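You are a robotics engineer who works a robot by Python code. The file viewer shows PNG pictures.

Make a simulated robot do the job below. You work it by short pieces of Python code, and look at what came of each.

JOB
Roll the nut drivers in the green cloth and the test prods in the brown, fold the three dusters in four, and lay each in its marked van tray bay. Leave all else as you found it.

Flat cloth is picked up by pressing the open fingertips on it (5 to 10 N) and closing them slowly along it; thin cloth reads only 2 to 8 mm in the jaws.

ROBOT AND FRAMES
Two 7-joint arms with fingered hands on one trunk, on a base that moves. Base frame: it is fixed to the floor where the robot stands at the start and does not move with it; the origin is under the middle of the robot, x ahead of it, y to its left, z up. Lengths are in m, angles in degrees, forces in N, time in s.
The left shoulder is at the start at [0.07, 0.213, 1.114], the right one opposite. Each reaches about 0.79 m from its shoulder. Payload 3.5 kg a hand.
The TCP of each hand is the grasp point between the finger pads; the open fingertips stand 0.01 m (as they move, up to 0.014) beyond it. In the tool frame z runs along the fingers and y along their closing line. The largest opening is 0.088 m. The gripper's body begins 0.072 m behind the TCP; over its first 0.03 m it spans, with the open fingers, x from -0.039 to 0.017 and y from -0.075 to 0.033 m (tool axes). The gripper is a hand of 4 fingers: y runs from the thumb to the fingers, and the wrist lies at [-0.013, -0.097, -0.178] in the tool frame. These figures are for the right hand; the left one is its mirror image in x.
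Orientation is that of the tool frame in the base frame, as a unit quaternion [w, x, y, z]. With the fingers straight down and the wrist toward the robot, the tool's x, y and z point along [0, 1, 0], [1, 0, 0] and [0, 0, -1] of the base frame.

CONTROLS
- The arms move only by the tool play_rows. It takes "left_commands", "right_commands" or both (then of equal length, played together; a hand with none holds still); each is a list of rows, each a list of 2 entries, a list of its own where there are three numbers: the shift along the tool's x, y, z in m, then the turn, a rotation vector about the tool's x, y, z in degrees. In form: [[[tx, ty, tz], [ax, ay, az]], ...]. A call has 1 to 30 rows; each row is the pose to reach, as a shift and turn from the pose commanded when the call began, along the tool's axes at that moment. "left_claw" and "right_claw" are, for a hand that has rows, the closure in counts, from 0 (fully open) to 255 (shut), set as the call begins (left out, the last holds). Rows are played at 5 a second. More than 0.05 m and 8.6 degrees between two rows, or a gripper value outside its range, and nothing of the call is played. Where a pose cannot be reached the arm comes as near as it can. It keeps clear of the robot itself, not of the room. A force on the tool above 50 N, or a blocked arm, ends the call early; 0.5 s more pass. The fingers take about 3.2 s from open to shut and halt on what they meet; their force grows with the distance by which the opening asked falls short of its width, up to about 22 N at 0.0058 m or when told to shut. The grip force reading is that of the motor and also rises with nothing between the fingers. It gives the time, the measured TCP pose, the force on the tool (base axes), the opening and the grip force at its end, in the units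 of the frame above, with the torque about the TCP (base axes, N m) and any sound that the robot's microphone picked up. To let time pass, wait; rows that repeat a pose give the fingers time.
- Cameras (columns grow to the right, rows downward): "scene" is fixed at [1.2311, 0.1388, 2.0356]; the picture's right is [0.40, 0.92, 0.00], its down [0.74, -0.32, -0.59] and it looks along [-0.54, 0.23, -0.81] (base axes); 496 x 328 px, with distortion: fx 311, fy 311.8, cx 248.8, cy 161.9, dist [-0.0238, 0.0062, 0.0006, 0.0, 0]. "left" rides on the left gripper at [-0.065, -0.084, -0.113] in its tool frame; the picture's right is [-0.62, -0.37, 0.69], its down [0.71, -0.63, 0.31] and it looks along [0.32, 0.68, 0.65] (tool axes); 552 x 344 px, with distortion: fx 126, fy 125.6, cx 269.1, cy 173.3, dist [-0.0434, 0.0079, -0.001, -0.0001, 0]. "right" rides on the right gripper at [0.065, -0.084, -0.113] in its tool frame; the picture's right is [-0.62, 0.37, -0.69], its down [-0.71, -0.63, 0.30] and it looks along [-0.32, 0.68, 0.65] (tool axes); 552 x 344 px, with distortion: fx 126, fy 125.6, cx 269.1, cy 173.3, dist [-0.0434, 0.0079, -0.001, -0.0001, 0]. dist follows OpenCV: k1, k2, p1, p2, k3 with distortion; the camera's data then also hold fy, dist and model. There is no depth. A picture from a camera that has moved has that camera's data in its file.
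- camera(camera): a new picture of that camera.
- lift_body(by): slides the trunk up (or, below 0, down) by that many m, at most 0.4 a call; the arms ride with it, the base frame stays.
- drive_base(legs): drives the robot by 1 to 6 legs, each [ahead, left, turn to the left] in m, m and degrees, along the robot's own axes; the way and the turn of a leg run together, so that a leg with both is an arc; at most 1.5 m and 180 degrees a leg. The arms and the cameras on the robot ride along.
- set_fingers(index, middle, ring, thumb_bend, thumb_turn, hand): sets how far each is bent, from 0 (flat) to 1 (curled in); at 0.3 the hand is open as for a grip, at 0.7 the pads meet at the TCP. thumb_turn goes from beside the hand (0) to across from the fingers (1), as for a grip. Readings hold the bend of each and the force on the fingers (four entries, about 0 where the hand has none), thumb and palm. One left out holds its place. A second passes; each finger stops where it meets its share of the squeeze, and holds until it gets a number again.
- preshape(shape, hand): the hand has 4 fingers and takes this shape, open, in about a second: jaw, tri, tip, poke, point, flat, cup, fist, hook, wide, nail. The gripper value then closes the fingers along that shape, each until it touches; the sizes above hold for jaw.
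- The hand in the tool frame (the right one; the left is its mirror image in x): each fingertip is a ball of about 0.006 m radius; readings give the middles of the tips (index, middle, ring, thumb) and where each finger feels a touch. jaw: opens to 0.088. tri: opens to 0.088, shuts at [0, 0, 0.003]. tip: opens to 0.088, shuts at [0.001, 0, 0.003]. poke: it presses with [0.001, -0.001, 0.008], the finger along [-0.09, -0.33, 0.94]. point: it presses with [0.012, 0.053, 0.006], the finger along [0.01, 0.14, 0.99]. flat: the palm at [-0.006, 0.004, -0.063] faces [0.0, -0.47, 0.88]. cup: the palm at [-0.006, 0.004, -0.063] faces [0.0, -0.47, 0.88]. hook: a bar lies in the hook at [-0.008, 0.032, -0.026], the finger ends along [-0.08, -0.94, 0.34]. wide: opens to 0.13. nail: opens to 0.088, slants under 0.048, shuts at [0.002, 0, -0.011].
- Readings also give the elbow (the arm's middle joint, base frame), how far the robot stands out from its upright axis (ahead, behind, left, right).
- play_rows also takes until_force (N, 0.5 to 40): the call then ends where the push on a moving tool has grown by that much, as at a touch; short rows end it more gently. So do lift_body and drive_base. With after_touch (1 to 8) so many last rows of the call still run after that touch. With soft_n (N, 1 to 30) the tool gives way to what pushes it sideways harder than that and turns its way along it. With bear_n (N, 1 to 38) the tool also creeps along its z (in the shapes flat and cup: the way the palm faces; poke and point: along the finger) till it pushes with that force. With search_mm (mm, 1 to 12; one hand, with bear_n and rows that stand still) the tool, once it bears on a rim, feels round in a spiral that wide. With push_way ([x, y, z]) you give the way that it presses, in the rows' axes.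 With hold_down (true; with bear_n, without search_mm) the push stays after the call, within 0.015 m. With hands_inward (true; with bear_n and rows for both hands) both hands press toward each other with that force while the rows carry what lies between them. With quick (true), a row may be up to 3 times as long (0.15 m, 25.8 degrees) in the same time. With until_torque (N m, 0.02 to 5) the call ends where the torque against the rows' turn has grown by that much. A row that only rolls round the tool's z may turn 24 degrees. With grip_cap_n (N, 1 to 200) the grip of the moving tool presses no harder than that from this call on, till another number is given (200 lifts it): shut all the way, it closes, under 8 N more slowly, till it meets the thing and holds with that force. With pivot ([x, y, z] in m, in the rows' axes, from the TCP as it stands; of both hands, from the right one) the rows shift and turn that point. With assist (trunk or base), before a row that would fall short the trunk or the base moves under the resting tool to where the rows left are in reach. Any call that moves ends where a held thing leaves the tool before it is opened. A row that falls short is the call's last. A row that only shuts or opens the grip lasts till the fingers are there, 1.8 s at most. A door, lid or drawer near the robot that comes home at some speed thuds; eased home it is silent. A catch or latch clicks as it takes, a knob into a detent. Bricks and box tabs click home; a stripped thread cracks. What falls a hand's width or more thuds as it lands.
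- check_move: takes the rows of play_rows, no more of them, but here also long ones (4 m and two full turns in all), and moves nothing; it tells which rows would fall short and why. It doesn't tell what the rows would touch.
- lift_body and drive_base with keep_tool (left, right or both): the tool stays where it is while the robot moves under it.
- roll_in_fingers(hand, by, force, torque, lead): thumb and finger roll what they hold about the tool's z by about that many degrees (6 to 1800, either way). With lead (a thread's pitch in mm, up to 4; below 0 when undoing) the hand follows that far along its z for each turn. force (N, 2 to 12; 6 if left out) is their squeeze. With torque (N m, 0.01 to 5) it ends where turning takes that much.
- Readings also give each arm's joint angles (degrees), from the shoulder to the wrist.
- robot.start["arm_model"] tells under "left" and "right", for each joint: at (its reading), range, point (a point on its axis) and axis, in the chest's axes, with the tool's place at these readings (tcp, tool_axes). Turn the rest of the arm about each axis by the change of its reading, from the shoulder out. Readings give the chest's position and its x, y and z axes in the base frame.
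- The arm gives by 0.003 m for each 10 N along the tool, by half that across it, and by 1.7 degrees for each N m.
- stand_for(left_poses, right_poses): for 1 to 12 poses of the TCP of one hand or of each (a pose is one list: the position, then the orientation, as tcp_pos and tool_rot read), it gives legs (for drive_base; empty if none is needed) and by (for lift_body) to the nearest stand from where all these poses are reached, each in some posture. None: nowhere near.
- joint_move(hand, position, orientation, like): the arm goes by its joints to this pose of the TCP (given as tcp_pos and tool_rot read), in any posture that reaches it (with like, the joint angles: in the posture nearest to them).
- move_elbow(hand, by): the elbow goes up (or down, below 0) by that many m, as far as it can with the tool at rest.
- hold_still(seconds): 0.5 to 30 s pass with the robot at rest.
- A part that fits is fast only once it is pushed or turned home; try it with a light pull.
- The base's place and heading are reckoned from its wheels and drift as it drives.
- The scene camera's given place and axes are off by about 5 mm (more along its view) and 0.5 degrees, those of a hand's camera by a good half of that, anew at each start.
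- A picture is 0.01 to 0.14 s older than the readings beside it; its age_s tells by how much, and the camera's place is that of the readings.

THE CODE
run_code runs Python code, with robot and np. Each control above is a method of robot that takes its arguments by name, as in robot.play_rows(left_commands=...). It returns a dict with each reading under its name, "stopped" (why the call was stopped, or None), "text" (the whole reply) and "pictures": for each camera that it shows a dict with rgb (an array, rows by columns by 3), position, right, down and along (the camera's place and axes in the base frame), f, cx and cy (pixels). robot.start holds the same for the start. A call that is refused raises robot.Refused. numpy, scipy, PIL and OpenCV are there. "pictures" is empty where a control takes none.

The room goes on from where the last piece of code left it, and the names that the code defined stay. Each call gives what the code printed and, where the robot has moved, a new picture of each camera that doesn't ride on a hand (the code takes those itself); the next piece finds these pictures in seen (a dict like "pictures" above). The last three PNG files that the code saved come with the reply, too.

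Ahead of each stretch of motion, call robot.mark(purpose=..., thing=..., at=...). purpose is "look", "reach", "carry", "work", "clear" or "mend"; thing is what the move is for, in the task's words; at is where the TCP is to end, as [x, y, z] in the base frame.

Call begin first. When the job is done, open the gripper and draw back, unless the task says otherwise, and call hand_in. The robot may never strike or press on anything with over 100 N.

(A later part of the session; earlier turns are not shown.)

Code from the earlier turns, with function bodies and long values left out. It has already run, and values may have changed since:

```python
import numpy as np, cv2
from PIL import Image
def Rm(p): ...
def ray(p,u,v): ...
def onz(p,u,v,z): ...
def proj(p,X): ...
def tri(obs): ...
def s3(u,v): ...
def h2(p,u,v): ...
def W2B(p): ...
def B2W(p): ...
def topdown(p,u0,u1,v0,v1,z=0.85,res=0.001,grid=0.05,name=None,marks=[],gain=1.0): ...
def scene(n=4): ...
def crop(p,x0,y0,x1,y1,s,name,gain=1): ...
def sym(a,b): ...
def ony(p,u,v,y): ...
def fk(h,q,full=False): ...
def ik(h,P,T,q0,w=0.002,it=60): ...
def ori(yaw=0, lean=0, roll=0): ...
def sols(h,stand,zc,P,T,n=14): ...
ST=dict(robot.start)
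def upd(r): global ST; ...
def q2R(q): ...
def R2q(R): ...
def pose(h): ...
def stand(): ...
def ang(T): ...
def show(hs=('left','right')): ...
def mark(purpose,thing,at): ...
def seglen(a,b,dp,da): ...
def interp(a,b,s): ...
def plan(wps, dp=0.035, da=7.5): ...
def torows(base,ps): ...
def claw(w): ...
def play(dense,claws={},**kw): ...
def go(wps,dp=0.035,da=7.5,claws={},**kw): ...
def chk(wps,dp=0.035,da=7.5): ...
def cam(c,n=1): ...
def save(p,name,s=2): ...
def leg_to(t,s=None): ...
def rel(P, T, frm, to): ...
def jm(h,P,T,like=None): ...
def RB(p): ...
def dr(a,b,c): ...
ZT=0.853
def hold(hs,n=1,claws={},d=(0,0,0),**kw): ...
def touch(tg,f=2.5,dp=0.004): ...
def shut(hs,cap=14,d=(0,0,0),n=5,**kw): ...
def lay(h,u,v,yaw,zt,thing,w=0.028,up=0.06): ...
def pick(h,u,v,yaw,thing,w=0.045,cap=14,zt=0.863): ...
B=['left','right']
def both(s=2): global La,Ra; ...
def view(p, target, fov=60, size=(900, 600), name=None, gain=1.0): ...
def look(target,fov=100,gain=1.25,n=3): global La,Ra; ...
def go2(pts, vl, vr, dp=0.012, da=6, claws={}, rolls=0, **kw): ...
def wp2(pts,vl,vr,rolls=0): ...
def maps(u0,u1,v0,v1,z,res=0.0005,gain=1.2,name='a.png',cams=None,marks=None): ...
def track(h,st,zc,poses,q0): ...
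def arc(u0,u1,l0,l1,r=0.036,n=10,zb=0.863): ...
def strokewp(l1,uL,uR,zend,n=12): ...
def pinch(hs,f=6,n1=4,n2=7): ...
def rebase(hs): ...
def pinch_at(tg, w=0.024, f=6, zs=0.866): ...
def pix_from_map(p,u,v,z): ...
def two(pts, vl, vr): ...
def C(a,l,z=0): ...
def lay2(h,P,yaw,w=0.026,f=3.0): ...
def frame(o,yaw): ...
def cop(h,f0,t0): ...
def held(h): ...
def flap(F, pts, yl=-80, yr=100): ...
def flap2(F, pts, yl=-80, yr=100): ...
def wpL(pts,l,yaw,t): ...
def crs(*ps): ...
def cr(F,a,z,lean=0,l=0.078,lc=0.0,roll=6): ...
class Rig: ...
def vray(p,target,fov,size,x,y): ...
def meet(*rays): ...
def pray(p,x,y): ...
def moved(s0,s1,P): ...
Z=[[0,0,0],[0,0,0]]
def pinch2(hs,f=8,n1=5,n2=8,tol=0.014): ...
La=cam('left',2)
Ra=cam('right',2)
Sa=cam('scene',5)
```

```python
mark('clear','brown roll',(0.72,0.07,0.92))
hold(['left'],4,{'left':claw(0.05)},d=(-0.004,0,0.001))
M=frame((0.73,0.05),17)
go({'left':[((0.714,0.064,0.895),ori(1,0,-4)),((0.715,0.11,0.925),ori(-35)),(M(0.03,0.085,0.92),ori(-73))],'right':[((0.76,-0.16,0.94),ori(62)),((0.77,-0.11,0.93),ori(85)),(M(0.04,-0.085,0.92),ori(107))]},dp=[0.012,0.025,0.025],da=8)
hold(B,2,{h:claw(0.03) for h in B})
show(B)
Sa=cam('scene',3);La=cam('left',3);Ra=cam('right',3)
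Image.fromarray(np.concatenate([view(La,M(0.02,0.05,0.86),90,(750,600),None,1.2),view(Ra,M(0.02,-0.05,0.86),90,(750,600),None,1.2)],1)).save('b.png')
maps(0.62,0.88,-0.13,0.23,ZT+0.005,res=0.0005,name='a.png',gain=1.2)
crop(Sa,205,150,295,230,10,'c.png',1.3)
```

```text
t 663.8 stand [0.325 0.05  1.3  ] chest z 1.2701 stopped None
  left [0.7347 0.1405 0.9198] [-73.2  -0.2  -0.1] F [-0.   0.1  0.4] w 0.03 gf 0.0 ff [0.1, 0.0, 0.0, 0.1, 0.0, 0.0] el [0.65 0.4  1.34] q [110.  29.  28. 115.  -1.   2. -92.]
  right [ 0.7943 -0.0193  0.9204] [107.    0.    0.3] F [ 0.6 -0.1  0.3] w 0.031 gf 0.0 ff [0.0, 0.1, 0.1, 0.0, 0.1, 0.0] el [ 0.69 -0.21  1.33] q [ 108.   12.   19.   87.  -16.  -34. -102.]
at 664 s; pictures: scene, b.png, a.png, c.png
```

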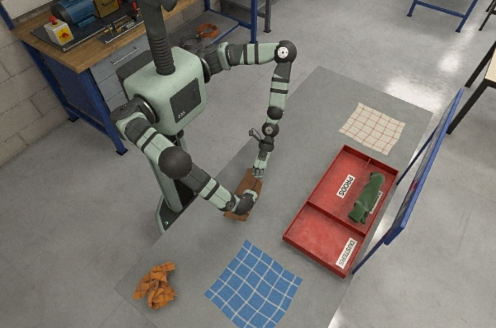

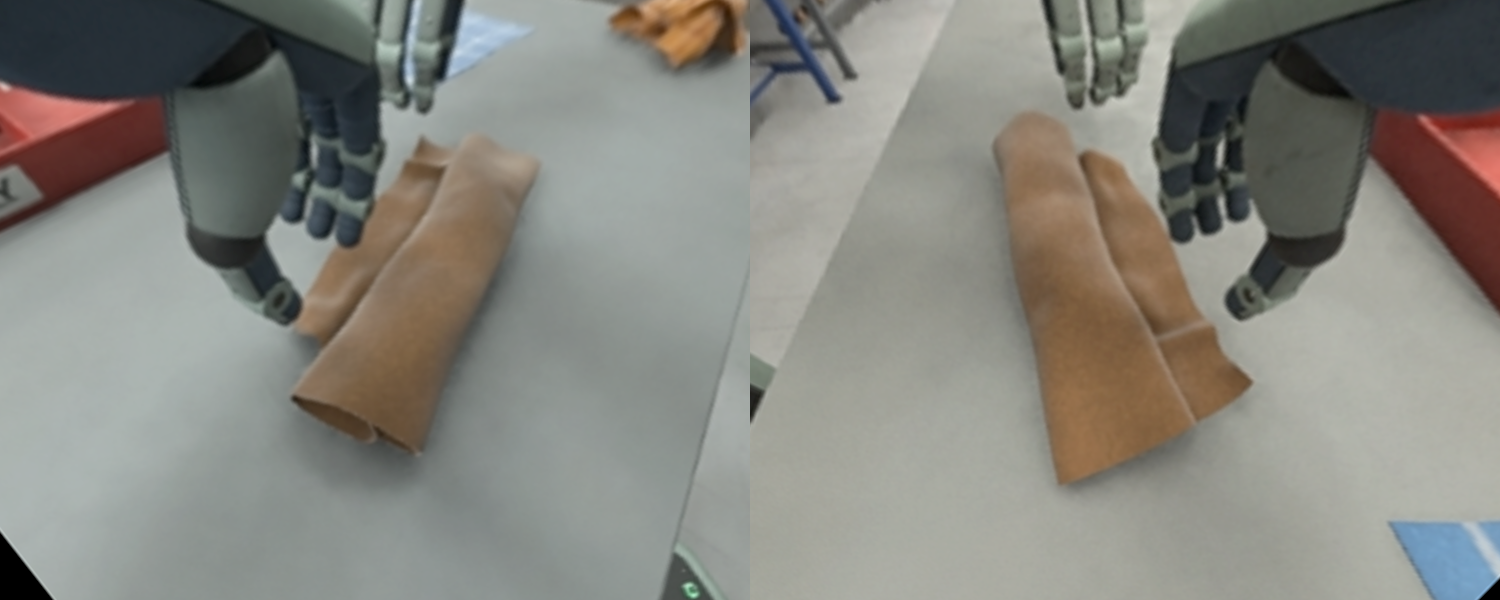

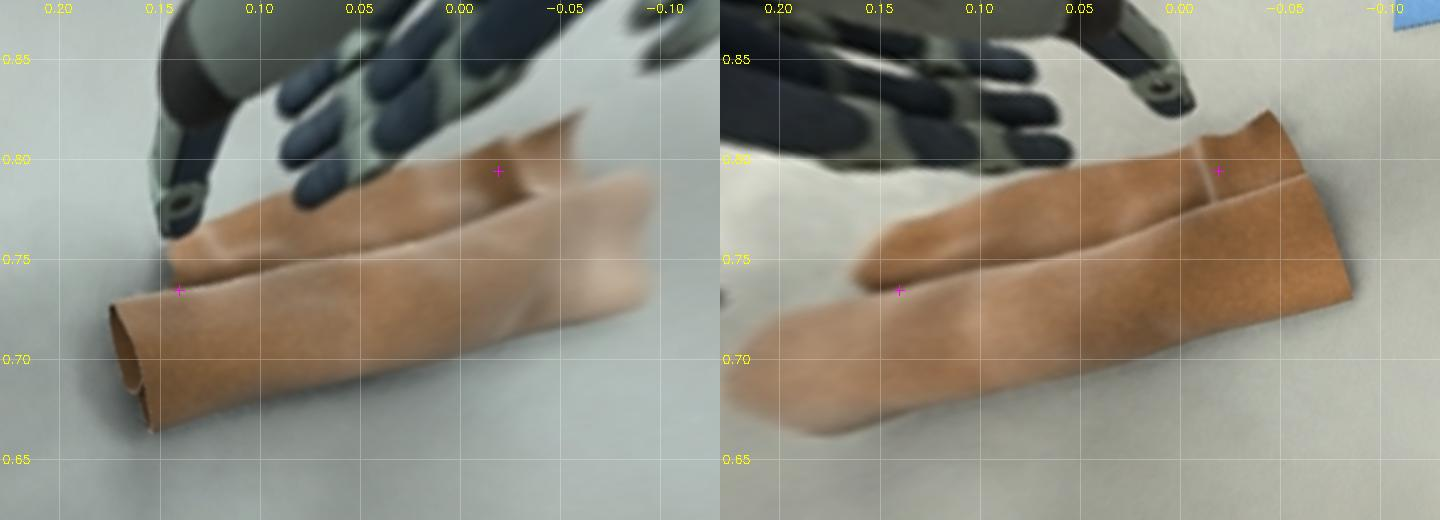

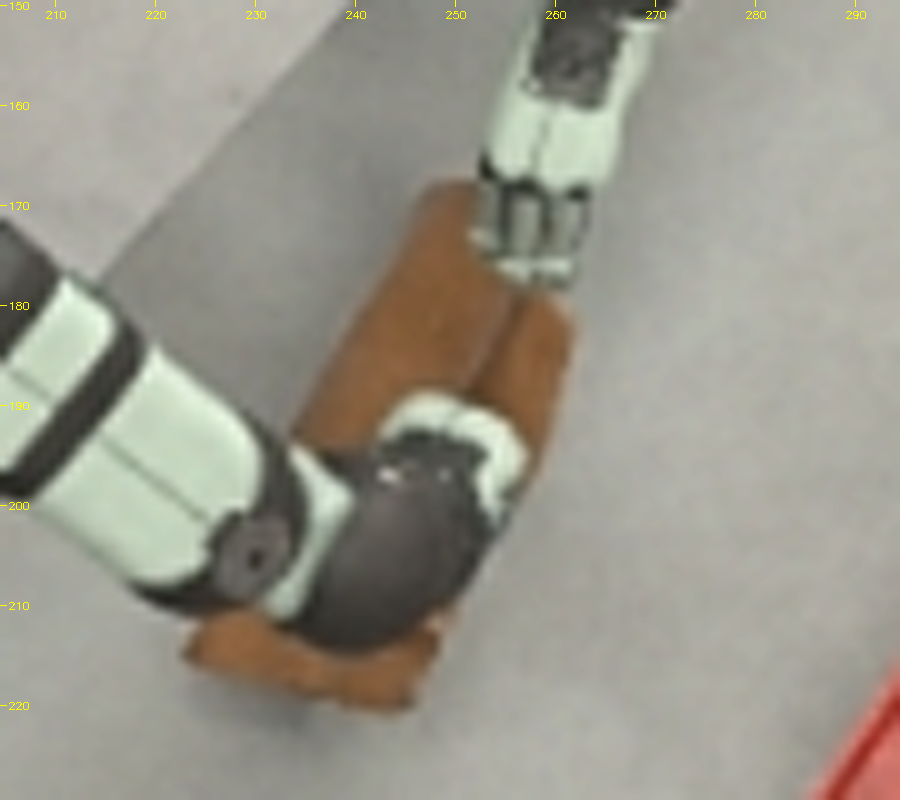

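```python
TL=ori(-71,0.3);TR=ori(106,-0.3)
mark('reach','brown cloth',(0.773,0.047,0.866))
go({'left':[((0.751,0.118,0.90),TL),((0.752,0.115,0.878),TL),((0.752,0.115,0.8665),TL)],'right':[((0.794,-0.022,0.90),TR),((0.794,-0.022,0.878),TR),((0.794,-0.022,0.867),TR)]},dp=[0.02,0.015,0.01])
show(B)
g=pinch2(B)
show(B)
La=cam('left',2);Ra=cam('right',2)
Image.fromarray(np.concatenate([view(La,M(0.02,0.05,0.86),90,(750,600),None,1.2),view(Ra,M(0.02,-0.05,0.86),90,(750,600),None,1.2)],1)).save('b.png')
```

```text
t 666.0 stand [0.325 0.05  1.3  ] chest z 1.271 stopped None
  left [0.7511 0.1148 0.8676] [-71.2   0.3   0.1] F [0.3 0.1 0.3] w 0.03 gf 0.1 ff [0.0, 0.1, 0.0, 0.0, 0.0, 0.1] el [0.67 0.37 1.29] q [ 99.  23.  32. 104.  -2.   5. -90.]
  right [ 0.7944 -0.0218  0.8667] [ 1.06e+02 -3.00e-01 -1.00e-01] F [ 0.3 -0.5  0.3] w 0.0307 gf 0.0 ff [0.0, 0.2, 0.1, 0.1, 0.0, 0.0] el [ 0.69 -0.21  1.29] q [  99.   12.   18.   80.  -17.  -32. -103.]
cop {'left': (array([-0.4, -1.2, -9.8]), array([ 0.0065, -0.0186])), 'right': (array([  1.1,  -0.3, -10.4]), array([0.0041, 0.01  ]))}
cop {'left': (array([-0.5, -0.6, -6.5]), array([0.0054, 0.0089])), 'right': (array([ 0.5, -0.6, -7.5]), array([ 0.0031, -0.0207]))}
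gap {'left': 0.0078, 'right': 0.005}
t 673.0 stand [0.325 0.05  1.3  ] chest z 1.2712 stopped None
  left [0.7523 0.1116 0.8607] [-71.2   1.   -0. ] F [ 0.7 -2.9  8.7] w 0.0069 gf 20.3 ff [0.0, 0.0, 0.0, 0.1, 0.0, 0.0] el [0.67 0.36 1.28] q [ 98.  21.  32. 102.  -2.   4. -89.]
  right [ 0.7932 -0.0182  0.8622] [106.4  -1.   -0.6] F [-0.2  3.7  7.8] w 0.0043 gf 19.7 ff [0.0, 0.0, 0.0, 0.0, 0.0, 0.0] el [ 0.69 -0.21  1.28] q [  97.   11.   19.   78.  -18.  -32. -104.]
at 673 s; pictures: scene, b.png
```

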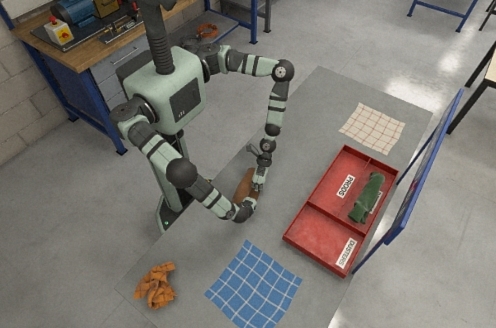

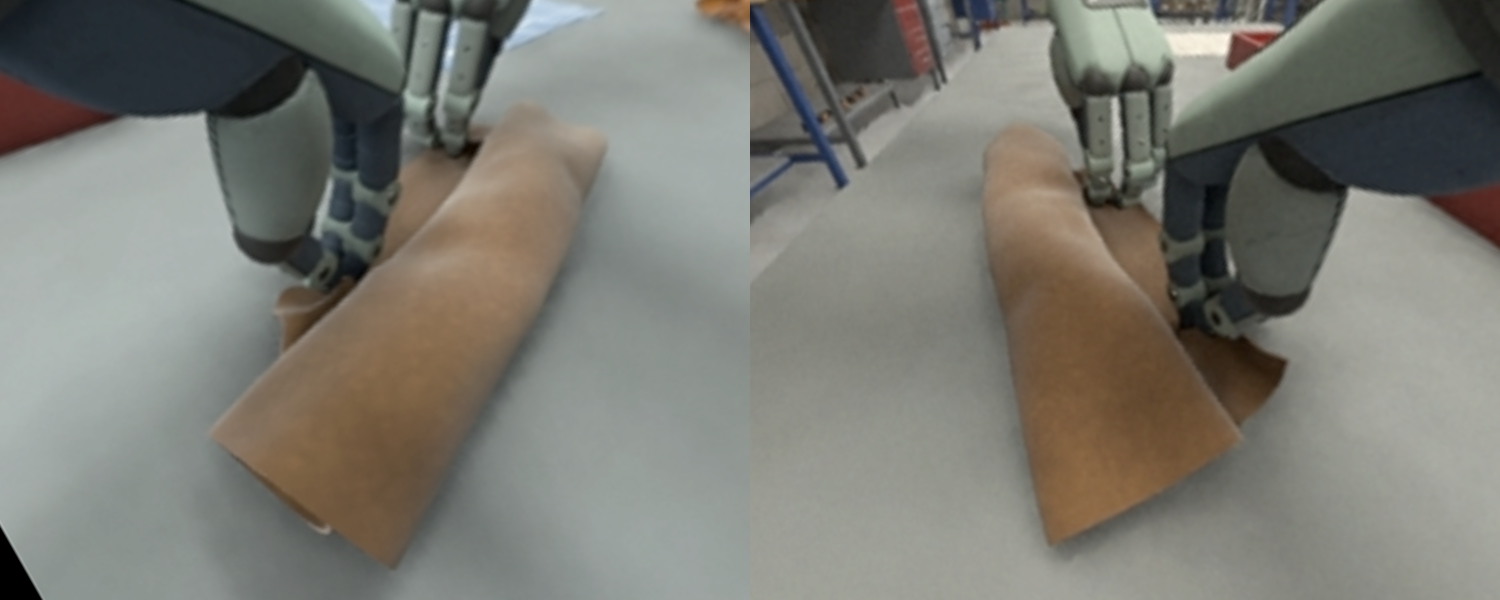

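```python
pts=[(0.039,0.040,0.051,-0.081,0.880,-3),(0.026,0.028,0.051,-0.080,0.897,-10),(0.0,0.002,0.051,-0.080,0.903,-18),(-0.035,-0.033,0.051,-0.080,0.902,-24),(-0.068,-0.066,0.051,-0.080,0.896,-28),(-0.090,-0.088,0.051,-0.080,0.884,-28)]
W=flap2(M,pts,yl=-72,yr=106)
t=chk(W,dp=0.012); print(t[:300])
if t.startswith('every'):
    mark('work','brown cloth',M(-0.09,0,0.88))
    go(W,dp=0.009)
    show(B); print(held('left'),held('right'))
    Sa=cam('scene',3);La=cam('left',3);Ra=cam('right',3)
    topdown(Sa,0.56,0.82,-0.14,0.22,z=ZT+0.012,res=0.0005,name='a.png',gain=1.3)
    Image.fromarray(np.concatenate([view(La,M(-0.06,0.05,0.86),90,(750,600),None,1.2),view(Ra,M(-0.06,-0.06,0.86),90,(750,600),None,1.2)],1)).save('b.png')
```

```text
every row is in reach
left fingertips at the last pose, as now bent (base frame): [[0.5, 0.383, 0.875], [0.513, 0.39, 0.881], [0.514, 0.403, 0.891], [0.498, 0.391, 0.881]]
right fingertips at the last pose, as now bent (base frame): [[0.592, 0.305, 0.875], [0.602, 0.313, 0.882], [0.613, 0.317, 0.89]
t 674.2 stand [0.325 0.05  1.3  ] chest z 1.271 stopped stopped in row 4 (left hand): the held thing left the tool; the commanded pose is now the measured one
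  left [0.7501 0.1128 0.8779] [-71.6   0.8   3.8] F [0.3 0.4 0.2] w 0.0007 gf 0.1 ff [0.1, 0.1, 0.0, 0.0, 0.0, 0.0] el [0.67 0.37 1.3 ] q [101.  22.  31. 108.  -2.  10. -91.]
  right [ 0.7909 -0.02    0.8765] [105.6   0.9  -3.2] F [ 0.5 -0.3  0. ] w 0.001 gf 20.0 ff [0.0, 0.0, 0.1, 0.0, 0.1, 0.1] el [ 0.69 -0.21  1.31] q [ 102.   11.   17.   86.  -17.  -26. -105.]
0.0 -0.0106
at 674 s; pictures: scene, a.png, b.png
```

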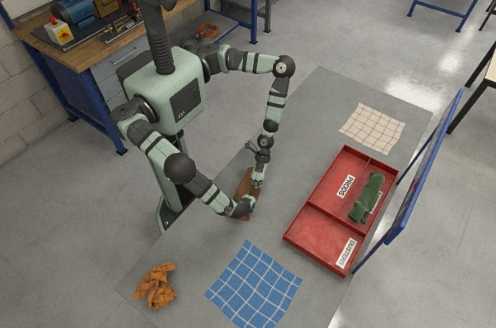

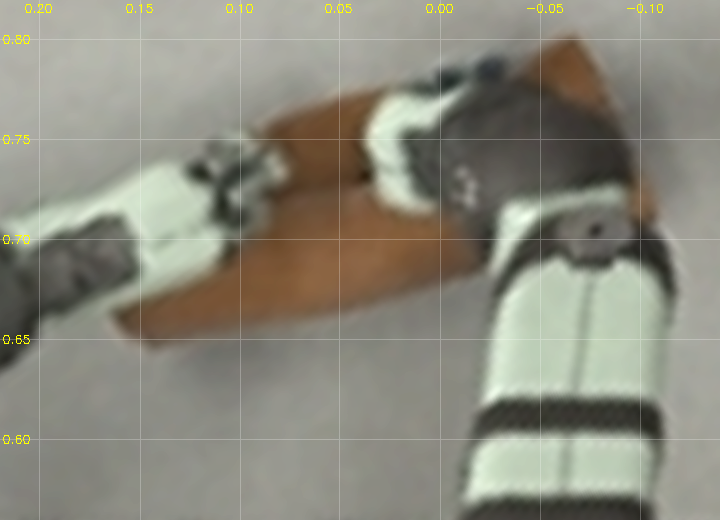

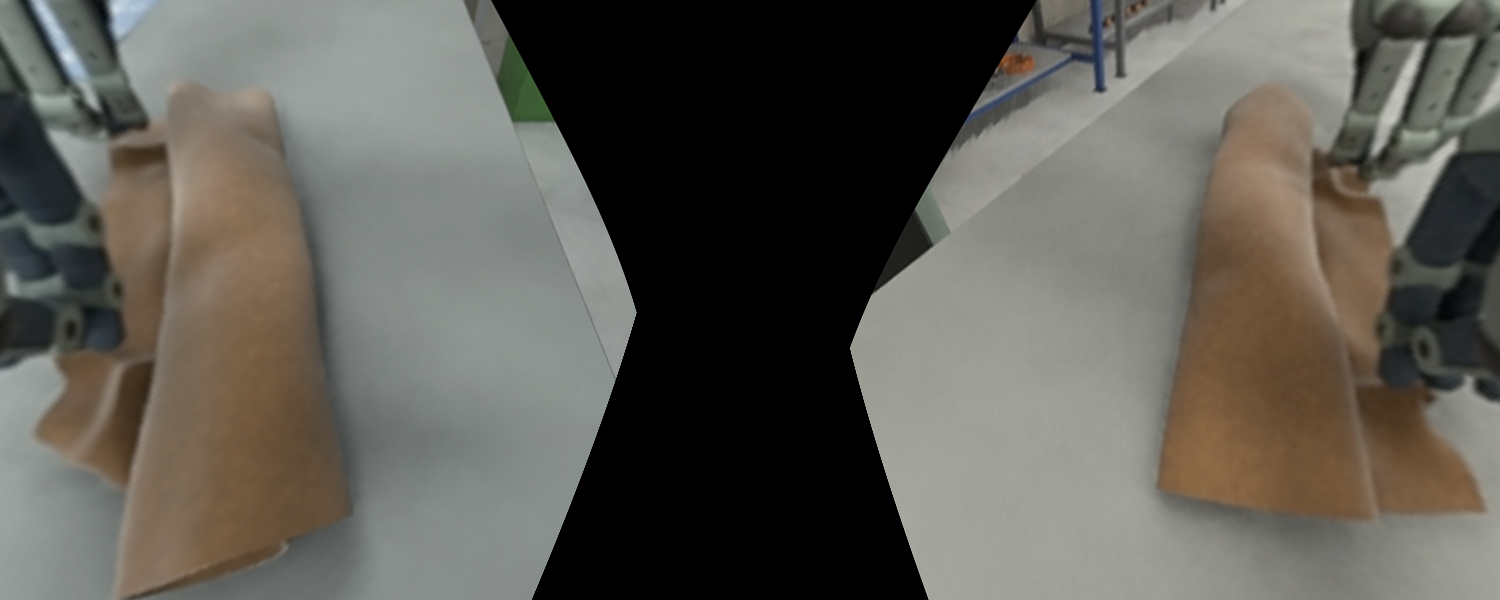

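```python
mark('mend','brown cloth',(0.773,0.047,0.866))
go({'left':[((0.752,0.122,0.893),ori(-71,0.8))],'right':[((0.795,-0.022,0.893),ori(106,-0.2))]},dp=0.008,claws={h:claw(0.03) for h in B})
hold(B,2)
show(B)
Sa=cam('scene',3);La=cam('left',3);Ra=cam('right',3)
Image.fromarray(np.concatenate([view(La,M(0.03,0.06,0.86),80,(750,600),None,1.2),view(Ra,M(0.03,-0.07,0.86),80,(750,600),None,1.2)],1)).save('b.png')
maps(0.64,0.88,-0.13,0.23,ZT+0.003,res=0.0005,name='a.png',gain=1.2)
```

```text
t 676.0 stand [0.325 0.05  1.3  ] chest z 1.271 stopped None
  left [0.7523 0.1221 0.8934] [-71.2   0.8   0.1] F [0.3 0.3 0.2] w 0.029 gf 0.0 ff [0.0, 0.1, 0.0, 0.0, 0.0, 0.0] el [0.66 0.37 1.31] q [104.  24.  31. 108.  -1.   4. -88.]
  right [ 0.7957 -0.0222  0.8927] [ 1.062e+02 -3.000e-01 -1.000e-01] F [ 0.2 -0.2  0. ] w 0.0297 gf 0.1 ff [0.0, 0.0, 0.0, 0.1, 0.0, 0.1] el [ 0.69 -0.21  1.31] q [ 103.   12.   18.   83.  -17.  -33. -102.]
at 676 s; pictures: scene, b.png, a.png
```

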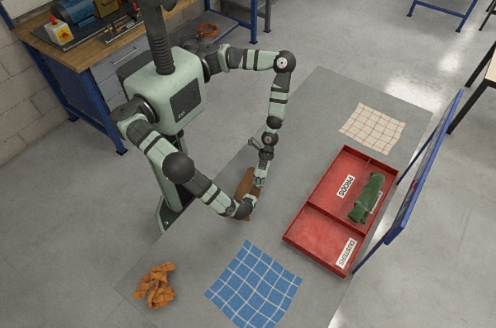

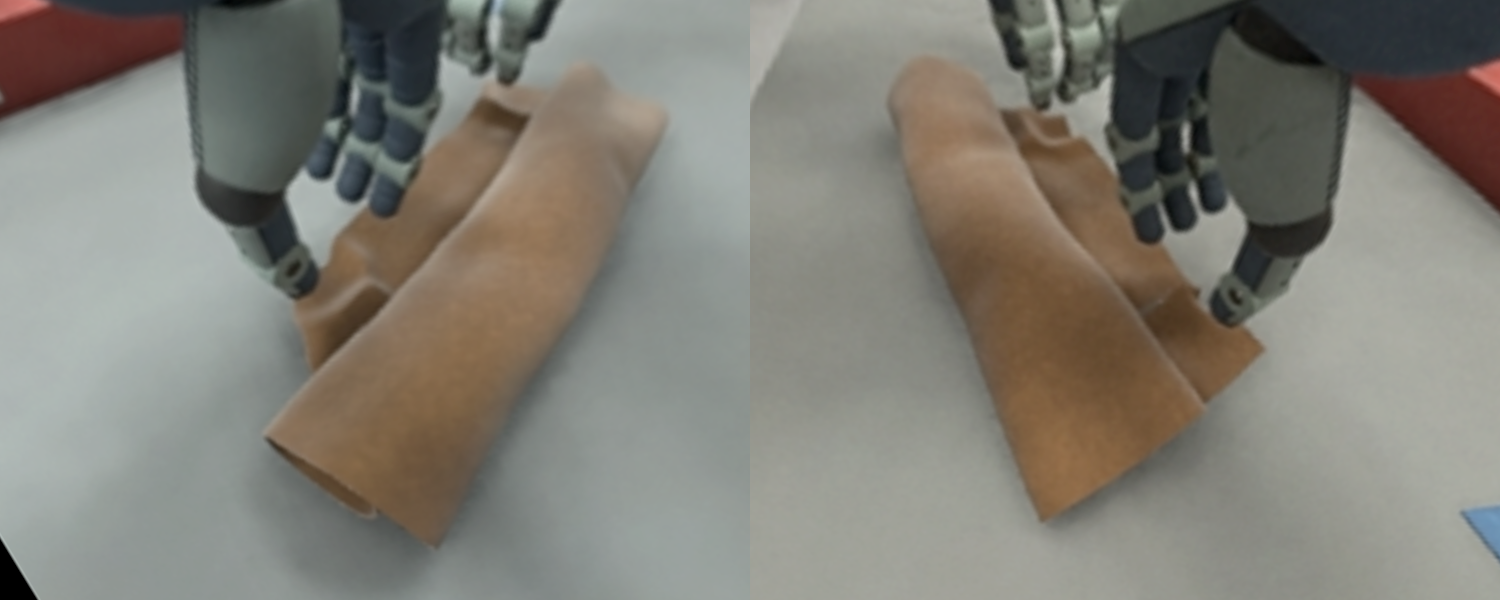

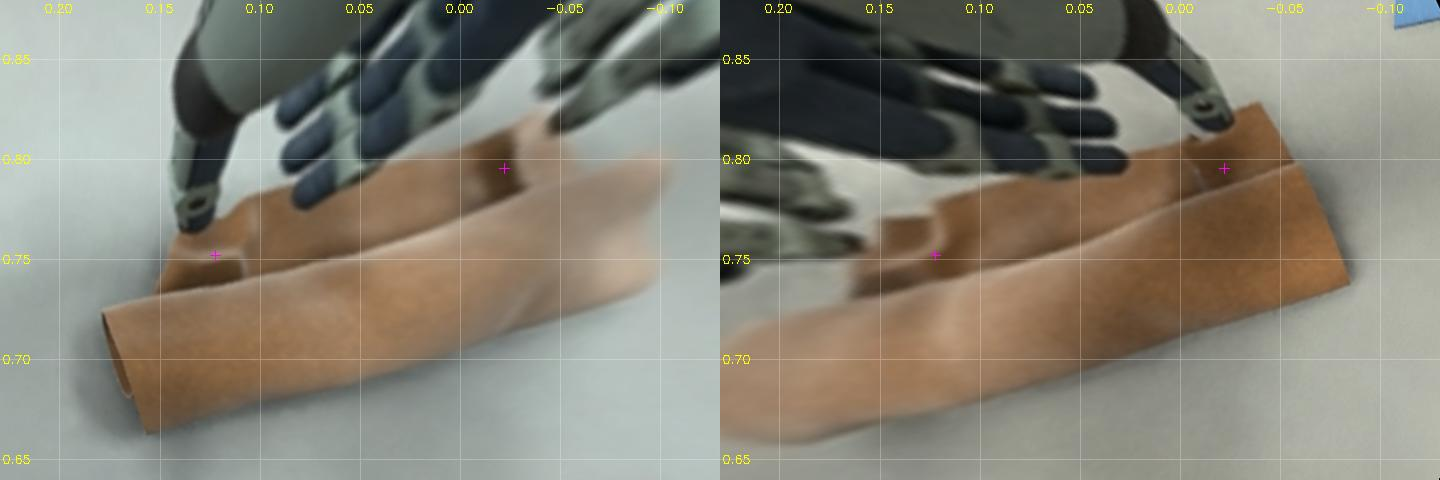

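```python
TL=ori(-71,0.9);TR=ori(106,0.2)
go({'left':[((0.754,0.113,0.878),TL),((0.754,0.113,0.8655),TL)],'right':[((0.799,-0.021,0.885),TR),((0.799,-0.021,0.88),TR)]},dp=[0.015,0.01])
g=pinch2(['left'],f=7.5,tol=0.018); show(['left']); print(ST['left_fingertips'])
PL,_=pose('left')
go({'left':[(PL+[0.001,-0.004,0.008],ori(-71,-2))],'right':[((0.799,-0.020,0.8665),TR)]},dp=0.007)
show(B); print(held('left'))
La=cam('left',2);Ra=cam('right',2)
Image.fromarray(np.concatenate([view(La,M(0.03,0.06,0.86),80,(750,600),None,1.2),view(Ra,M(0.03,-0.07,0.86),80,(750,600),None,1.2)],1)).save('b.png')
```

```text
cop {'left': (array([-0.2, -1.6, -8.3]), array([-0.0021, -0.0182]))}
cop {'left': (array([ 0. , -0.5, -8.3]), array([-0.0033,  0.008 ]))}
gap {'left': 0.0093}
t 683.6 stand [0.325 0.05  1.3  ] chest z 1.2711 stopped None
  left [0.7539 0.1118 0.8613] [-70.7   2.   -0.2] F [-1.   1.8  9. ] w 0.0 gf 19.2 ff [0.0, 0.1, 0.1, 0.0, 0.1, 0.0] el [0.67 0.36 1.29] q [ 98.  20.  31. 102.  -1.   4. -87.]
[[-0.0049, 0.0013, 0.0036], [0.0074, 0.0018, 0.0029], [0.0228, -0.0017, -0.0005], [-0.0001, -0.008, 0.0022]]
t 684.7 stand [0.325 0.05  1.3  ] chest z 1.2709 stopped None
  left [0.7551 0.1089 0.8662] [-71.1  -1.8   0. ] F [0.2 0.5 0.3] w 0.0 gf 20.0 ff [0.0, 0.0, 0.1, 0.0, 0.0, 0.0] el [0.67 0.37 1.28] q [ 98.  22.  31. 103.  -5.   4. -90.]
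  right [ 0.7994 -0.0195  0.8666] [ 1.062e+02  0.000e+00 -1.000e-01] F [ 0.3 -0.3 -0.1] w 0.0297 gf 0.1 ff [0.0, 0.1, 0.0, 0.0, 0.0, 0.0] el [ 0.69 -0.2   1.29] q [  98.   11.   18.   78.  -18.  -33. -102.]
0.0093
at 685 s; pictures: scene, b.png
```

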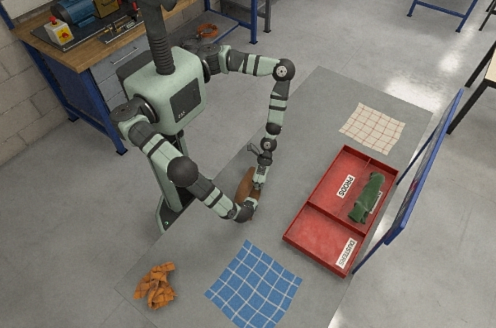

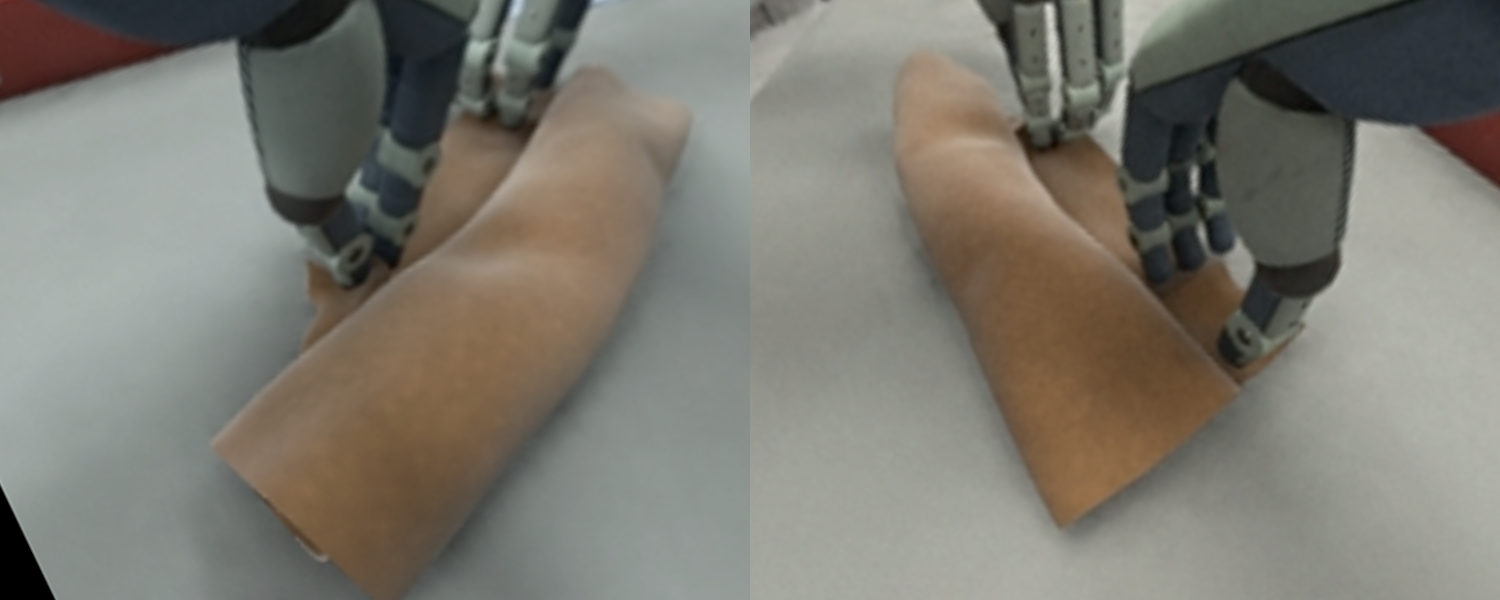

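```python
def pinch3(hs,f=7.5,n1=5,slide=0.011,tol=0.018):
    z0={h:(np.array(ST[h+'_ft_force']),np.array(ST[h+'_ft_torque'])) for h in hs}
    upd(robot.play_rows(bear_n=f,**{h+'_commands':[Z]*n1 for h in hs}))
    c={h:cop(h,*z0[h]) for h in hs}; print('cop',c)
    a={h:0 for h in hs}
    if not all(abs(c[h][1][1])<tol and c[h][0][2]<-5.5 for h in hs):
        for h in hs:
            y=c[h][1][1]; a[h]=0 if abs(y)<tol else (0.9 if y<0 else -0.9)
        upd(robot.play_rows(bear_n=f,**{h+'_commands':[[[0,0,0],[a[h],0,0]]]*3 for h in hs}))
        print('cop',{h:cop(h,*z0[h]) for h in hs})
    rows=[[[0,float(slide*min(1,(i+1)/5)),0],[0,0,0]] for i in range(8)]
    upd(robot.play_rows(bear_n=f,grip_cap_n=20,**{h+'_commands':rows for h in hs},**{h+'_claw':255 for h in hs}))
    g={h:held(h) for h in hs}; print('gap',g); return g
g=pinch3(['right']); show(B); print(ST['right_fingertips'])
PL,TL=pose('left');PR,TR=pose('right')
print(M.inv(PL),M.inv(PR))
go({'left':[(PL+[0,0,0.012],M.tilt(ori(-71,-4),-3))],'right':[(PR+[0,0,0.02],M.tilt(ori(106,-4),-3))]},dp=0.008)
show(B); print(held('left'),held('right'))
La=cam('left',2);Ra=cam('right',2)
Image.fromarray(np.concatenate([view(La,M(0.03,0.06,0.86),80,(750,600),None,1.2),view(Ra,M(0.03,-0.07,0.86),80,(750,600),None,1.2)],1)).save('b.png')
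```

```text
cop {'right': (array([ 0.8, -0.6, -8.7]), array([ 0.0052, -0.0048]))}
gap {'right': 0.0016}
t 688.3 stand [0.325 0.05  1.3  ] chest z 1.2709 stopped None
  left [0.7551 0.1089 0.8661] [-71.1  -1.9  -0. ] F [ 0.4 -0.3  0.1] w 0.0 gf 20.6 ff [0.2, 0.0, 0.1, 0.0, 0.1, 0.1] el [0.67 0.37 1.28] q [ 98.  22.  31. 103.  -6.   4. -90.]
  right [ 0.7973 -0.0076  0.863 ] [106.2   0.   -0.4] F [-1.6  0.1  8. ] w 0.0 gf 19.3 ff [0.1, 0.0, 0.0, 0.0, 0.0, 0.0] el [ 0.7  -0.19  1.28] q [  98.    9.   19.   78.  -18.  -32. -102.]
[[0.0049, -0.0016, 0.0029], [-0.0093, 0.002, 0.0037], [-0.023, -0.0009, 0.001], [-0.0013, -0.0032, 0.002]]
[0.04117704 0.04898116] [ 0.04749917 -0.07476596]
t 690.3 stand [0.325 0.05  1.3  ] chest z 1.2709 stopped None
  left [0.7544 0.1091 0.8783] [-71.3  -4.2   2.8] F [ 0.1  0.2 -0.1] w 0.0 gf 20.0 ff [0.1, 0.1, 0.0, 0.0, 0.0, 0.0] el [0.67 0.38 1.29] q [ 99.  24.  30. 107.  -8.   8. -94.]
  right [ 0.7961 -0.0094  0.8795] [106.   -3.8  -2.7] F [ 0.2 -0.6 -0.3] w 0.0 gf 2.9 ff [0.0, 0.0, 0.0, 0.1, 0.1, 0.0] el [ 0.69 -0.21  1.29] q [ 100.   13.   19.   82.  -21.  -31. -104.]
0.0093 0.0011
at 690 s; pictures: scene, b.png
```

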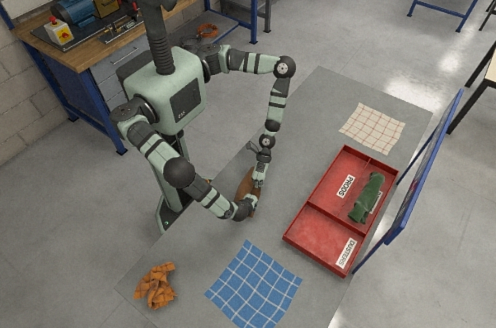

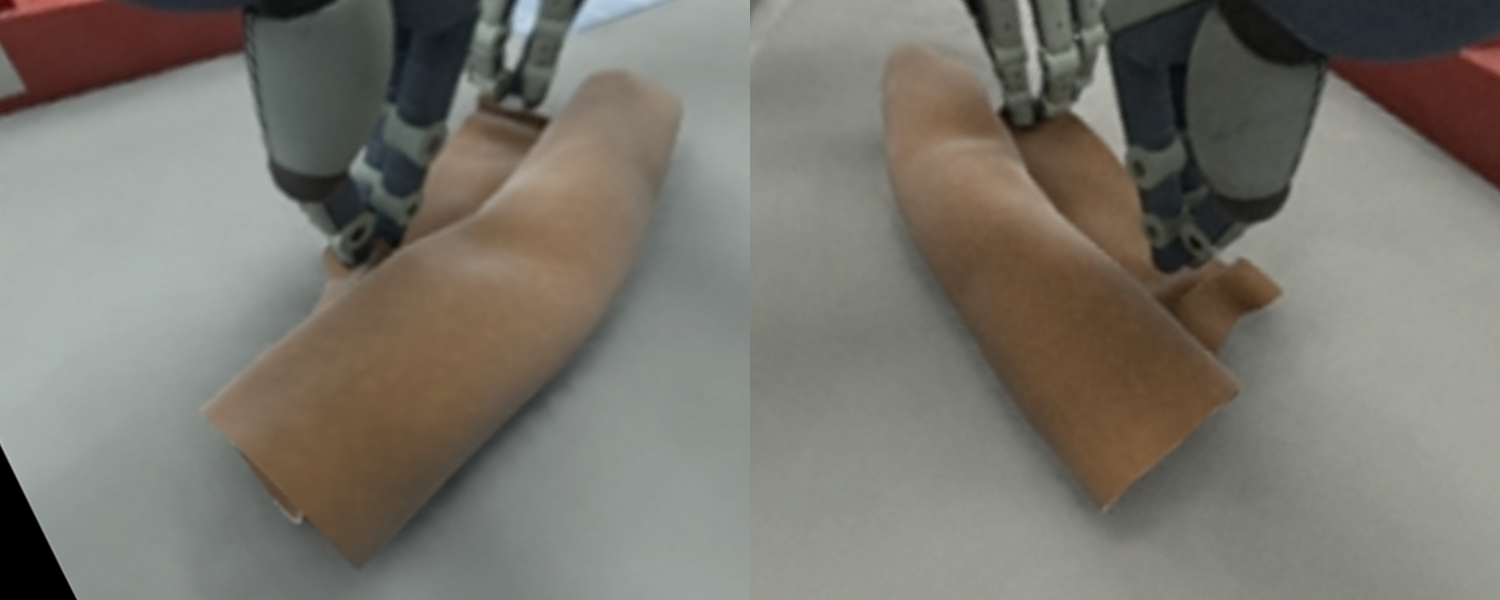

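```python
PL,TL=pose('left')
go({'left':[(PL+[0,0,-0.008],M.tilt(ori(-71,-4),-3))],'right':[((0.80,-0.014,0.888),ori(106,0))]},dp=0.008,claws={'right':claw(0.038)})
hold(['right'],3)
Sa=cam('scene',3);La=cam('left',3);Ra=cam('right',3)
view(Ra,(0.80,-0.005,0.86),60,(1000,700),'b.png',1.3)
maps(0.70,0.88,-0.11,0.15,ZT+0.003,res=0.00036,name='a.png',gain=1.2)
print(ST['right_fingertips'])
```

```text
[[0.005, 0.0257, 0.0032], [-0.0097, 0.025, 0.0038], [-0.023, 0.0253, 0.0002], [0.0003, -0.0263, 0.0027]]
at 692 s; pictures: scene, b.png, a.png
```

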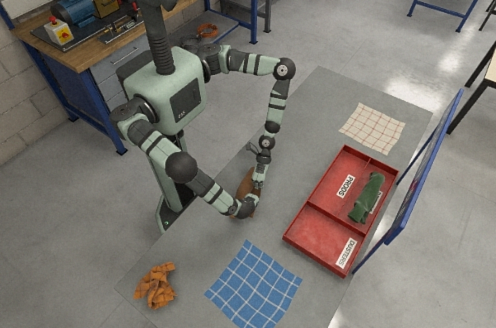

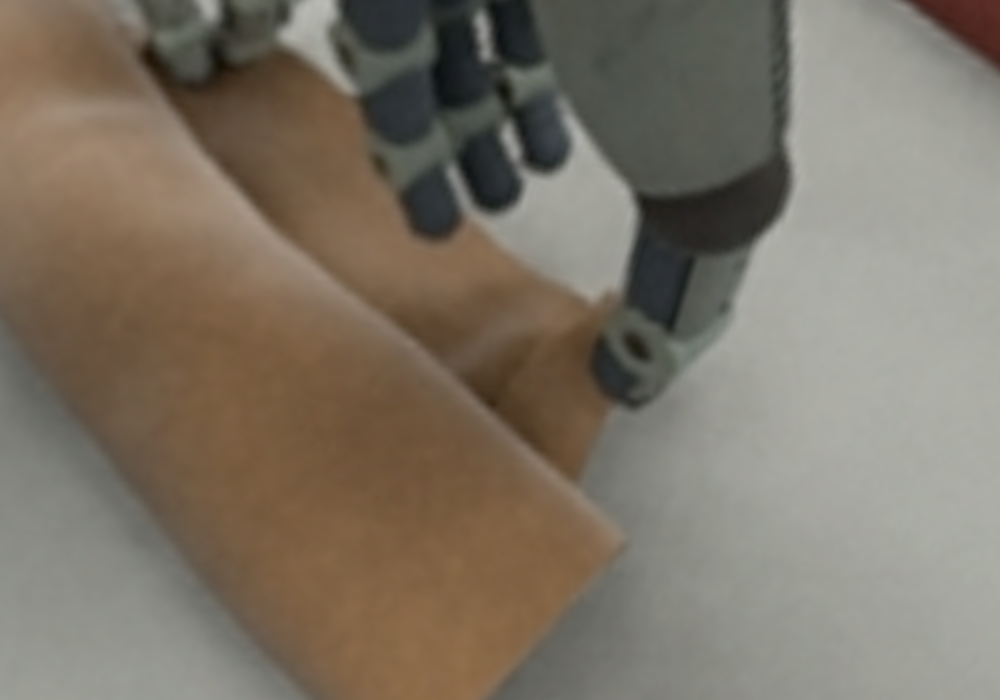

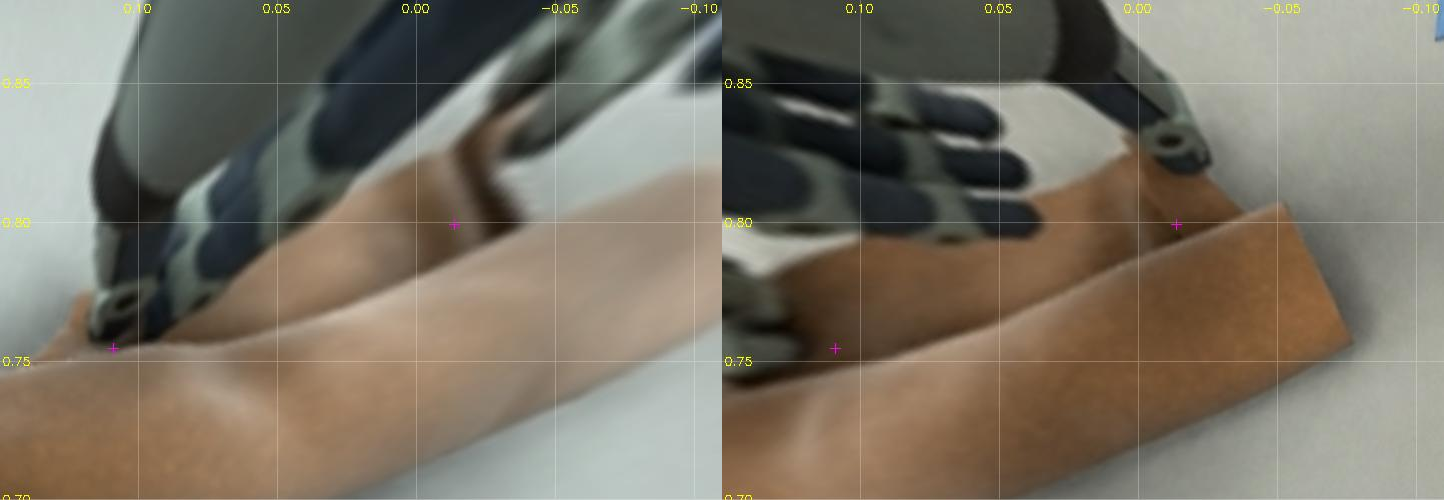

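```python
TR=ori(108,0)
go({'right':[((0.801,-0.004,0.878),TR),((0.801,-0.004,0.8665),TR)]},dp=0.011)
g=pinch3(['right'],slide=0.0,f=7); show(B); print(ST['right_fingertips'])
PL,TL=pose('left');PR,TR=pose('right')
print(M.inv(PL),M.inv(PR))
if g['right']>0.004:
    go({'left':[(PL+[0,0,0.008],M.tilt(ori(-71,-4),-3))],'right':[(PR+[-0.001,0.002,0.018],M.tilt(ori(106,-4),-3))]},dp=0.008)
show(B); print(held('left'),held('right'))
La=cam('left',2);Ra=cam('right',2)
Image.fromarray(np.concatenate([view(La,M(0.03,0.06,0.86),80,(750,600),None,1.2),view(Ra,M(0.03,-0.07,0.86),80,(750,600),None,1.2)],1)).save('b.png')
```

```text
cop {'right': (array([ 0.1, -0. , -6.6]), array([0.0032, 0.0132]))}
gap {'right': 0.0106}
t 698.3 stand [0.325 0.05  1.3  ] chest z 1.2712 stopped None
  left [0.7543 0.1084 0.8704] [-71.4  -4.1   3.3] F [ 1.2 -1.9  0. ] w 0.0 gf 19.4 ff [0.0, 0.1, 0.0, 0.0, 0.0, 0.0] el [0.67 0.37 1.28] q [ 98.  24.  30. 106.  -8.   8. -94.]
  right [ 0.8016 -0.0022  0.862 ] [108.2  -0.4  -0.2] F [-0.2  0.8  7.3] w 0.002 gf 20.0 ff [0.0, 0.1, 0.0, 0.1, 0.0, 0.0] el [ 0.7  -0.19  1.28] q [  96.    8.   19.   74.  -19.  -35. -102.]
[[0.0049, 0.0109, 0.0029], [-0.0093, 0.0107, 0.0027], [-0.0228, 0.0055, 0.0002], [0.0004, 0.0003, 0.0025]]
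[0.04031364 0.04874763] [ 0.05324968 -0.07084785]
t 699.4 stand [0.325 0.05  1.3  ] chest z 1.2709 stopped None
  left [0.7548 0.1088 0.8777] [-70.9  -4.    3.2] F [ 0.   0.2 -0.2] w 0.0 gf 20.4 ff [0.0, 0.0, 0.0, 0.0, 0.1, 0.1] el [0.67 0.37 1.29] q [ 99.  24.  30. 107.  -8.   9. -93.]
  right [ 0.8005 -0.0017  0.8773] [106.2  -3.8  -2.7] F [ 0.2 -0.4 -0.2] w 0.0017 gf 20.1 ff [0.0, 0.1, 0.0, 0.1, 0.0, 0.1] el [ 0.69 -0.21  1.29] q [  98.   11.   19.   79.  -21.  -31. -103.]
0.0102 0.0106
at 700 s; pictures: scene, b.png
```

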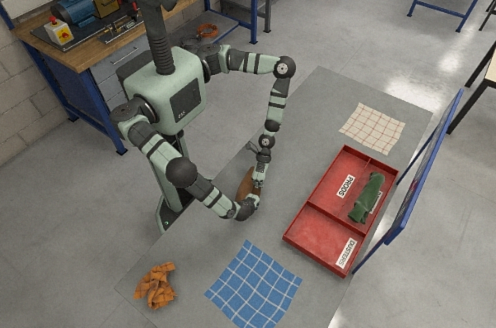

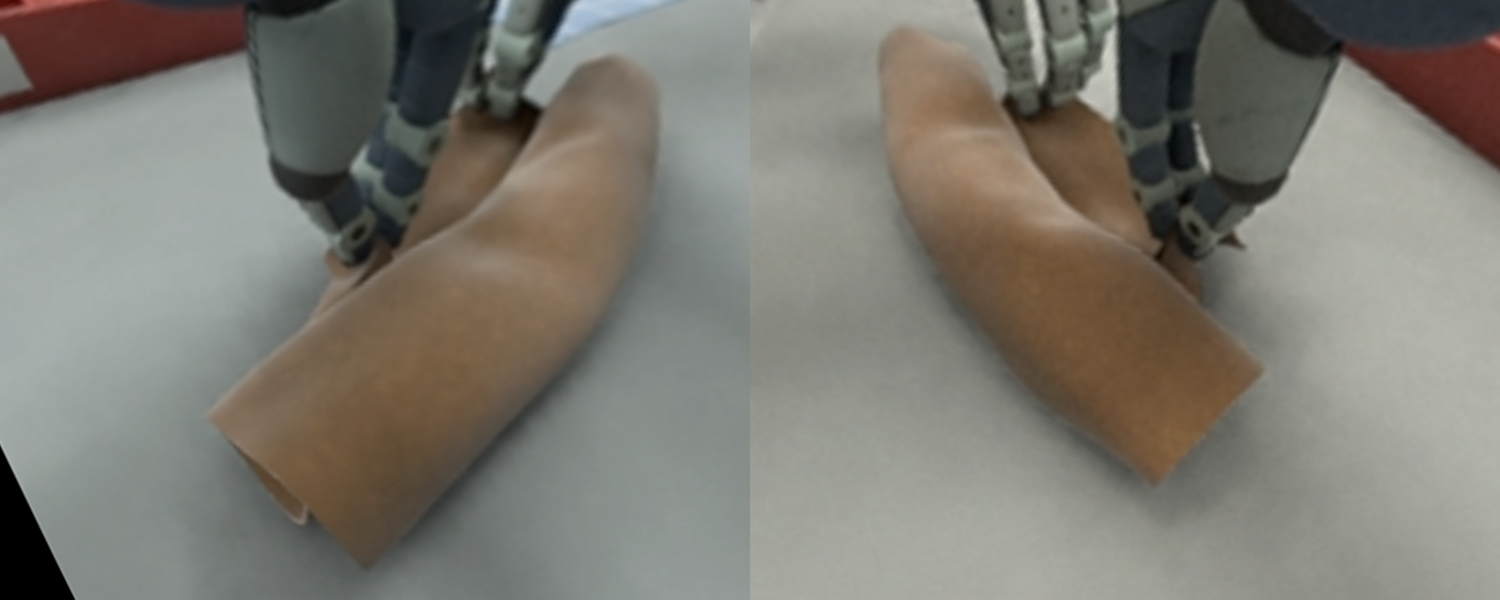

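```python
def flap3(F,pts,yl,yr,lean=-4):
    return {'left':[(F(al,ll,z),F.tilt(ori(yl,lean),t)) for al,ar,ll,lr,z,t in pts],'right':[(F(ar,lr,z),F.tilt(ori(yr,lean),t)) for al,ar,ll,lr,z,t in pts]}
pts=[(0.030,0.040,0.049,-0.070,0.897,-10),(0.002,0.010,0.050,-0.069,0.906,-18),(-0.033,-0.028,0.050,-0.069,0.905,-24),(-0.066,-0.062,0.050,-0.069,0.898,-28),(-0.086,-0.083,0.050,-0.069,0.886,-28)]
W=flap3(M,pts,-72,106)
t=chk(W,dp=0.012); print(t[:300])
if t.startswith('every'):
    mark('work','brown cloth',M(-0.085,0,0.885))
    go(W,dp=0.009)
    show(B); print(held('left'),held('right'))
    Sa=cam('scene',3);La=cam('left',3);Ra=cam('right',3)
    topdown(Sa,0.56,0.82,-0.14,0.22,z=ZT+0.012,res=0.0005,name='a.png',gain=1.3)
    Image.fromarray(np.concatenate([view(La,M(-0.06,0.05,0.86),90,(750,600),None,1.2),view(Ra,M(-0.06,-0.06,0.86),90,(750,600),None,1.2)],1)).save('b.png')
```

```text
every row is in reach
left fingertips at the last pose, as now bent (base frame): [[0.503, 0.387, 0.881], [0.511, 0.395, 0.888], [0.515, 0.408, 0.897], [0.499, 0.397, 0.883]]
right fingertips at the last pose, as now bent (base frame): [[0.583, 0.319, 0.881], [0.593, 0.328, 0.888], [0.604, 0.333, 0.
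t 704.9 stand [0.325 0.05  1.3  ] chest z 1.2704 stopped None
  left [0.6331 0.0729 0.887 ] [-74.2  -3.8  27.9] F [0.3 0.2 0.4] w 0.0 gf 20.0 ff [0.0, 0.0, 0.0, 0.1, 0.0, 0.0] el [0.66 0.35 1.19] q [  78.   18.   26.  132.  -55.   61. -158.]
  right [ 0.6703 -0.0403  0.8857] [107.5  -4.  -27.7] F [-0.1 -0.5 -1. ] w 0.0013 gf 19.6 ff [0.0, 0.1, 0.0, 0.0, 0.0, 0.0] el [ 0.67 -0.28  1.3 ] q [ 102.   25.    5.  124.  -38.   10. -149.]
0.0104 0.0106
at 705 s; pictures: scene, a.png, b.png
```

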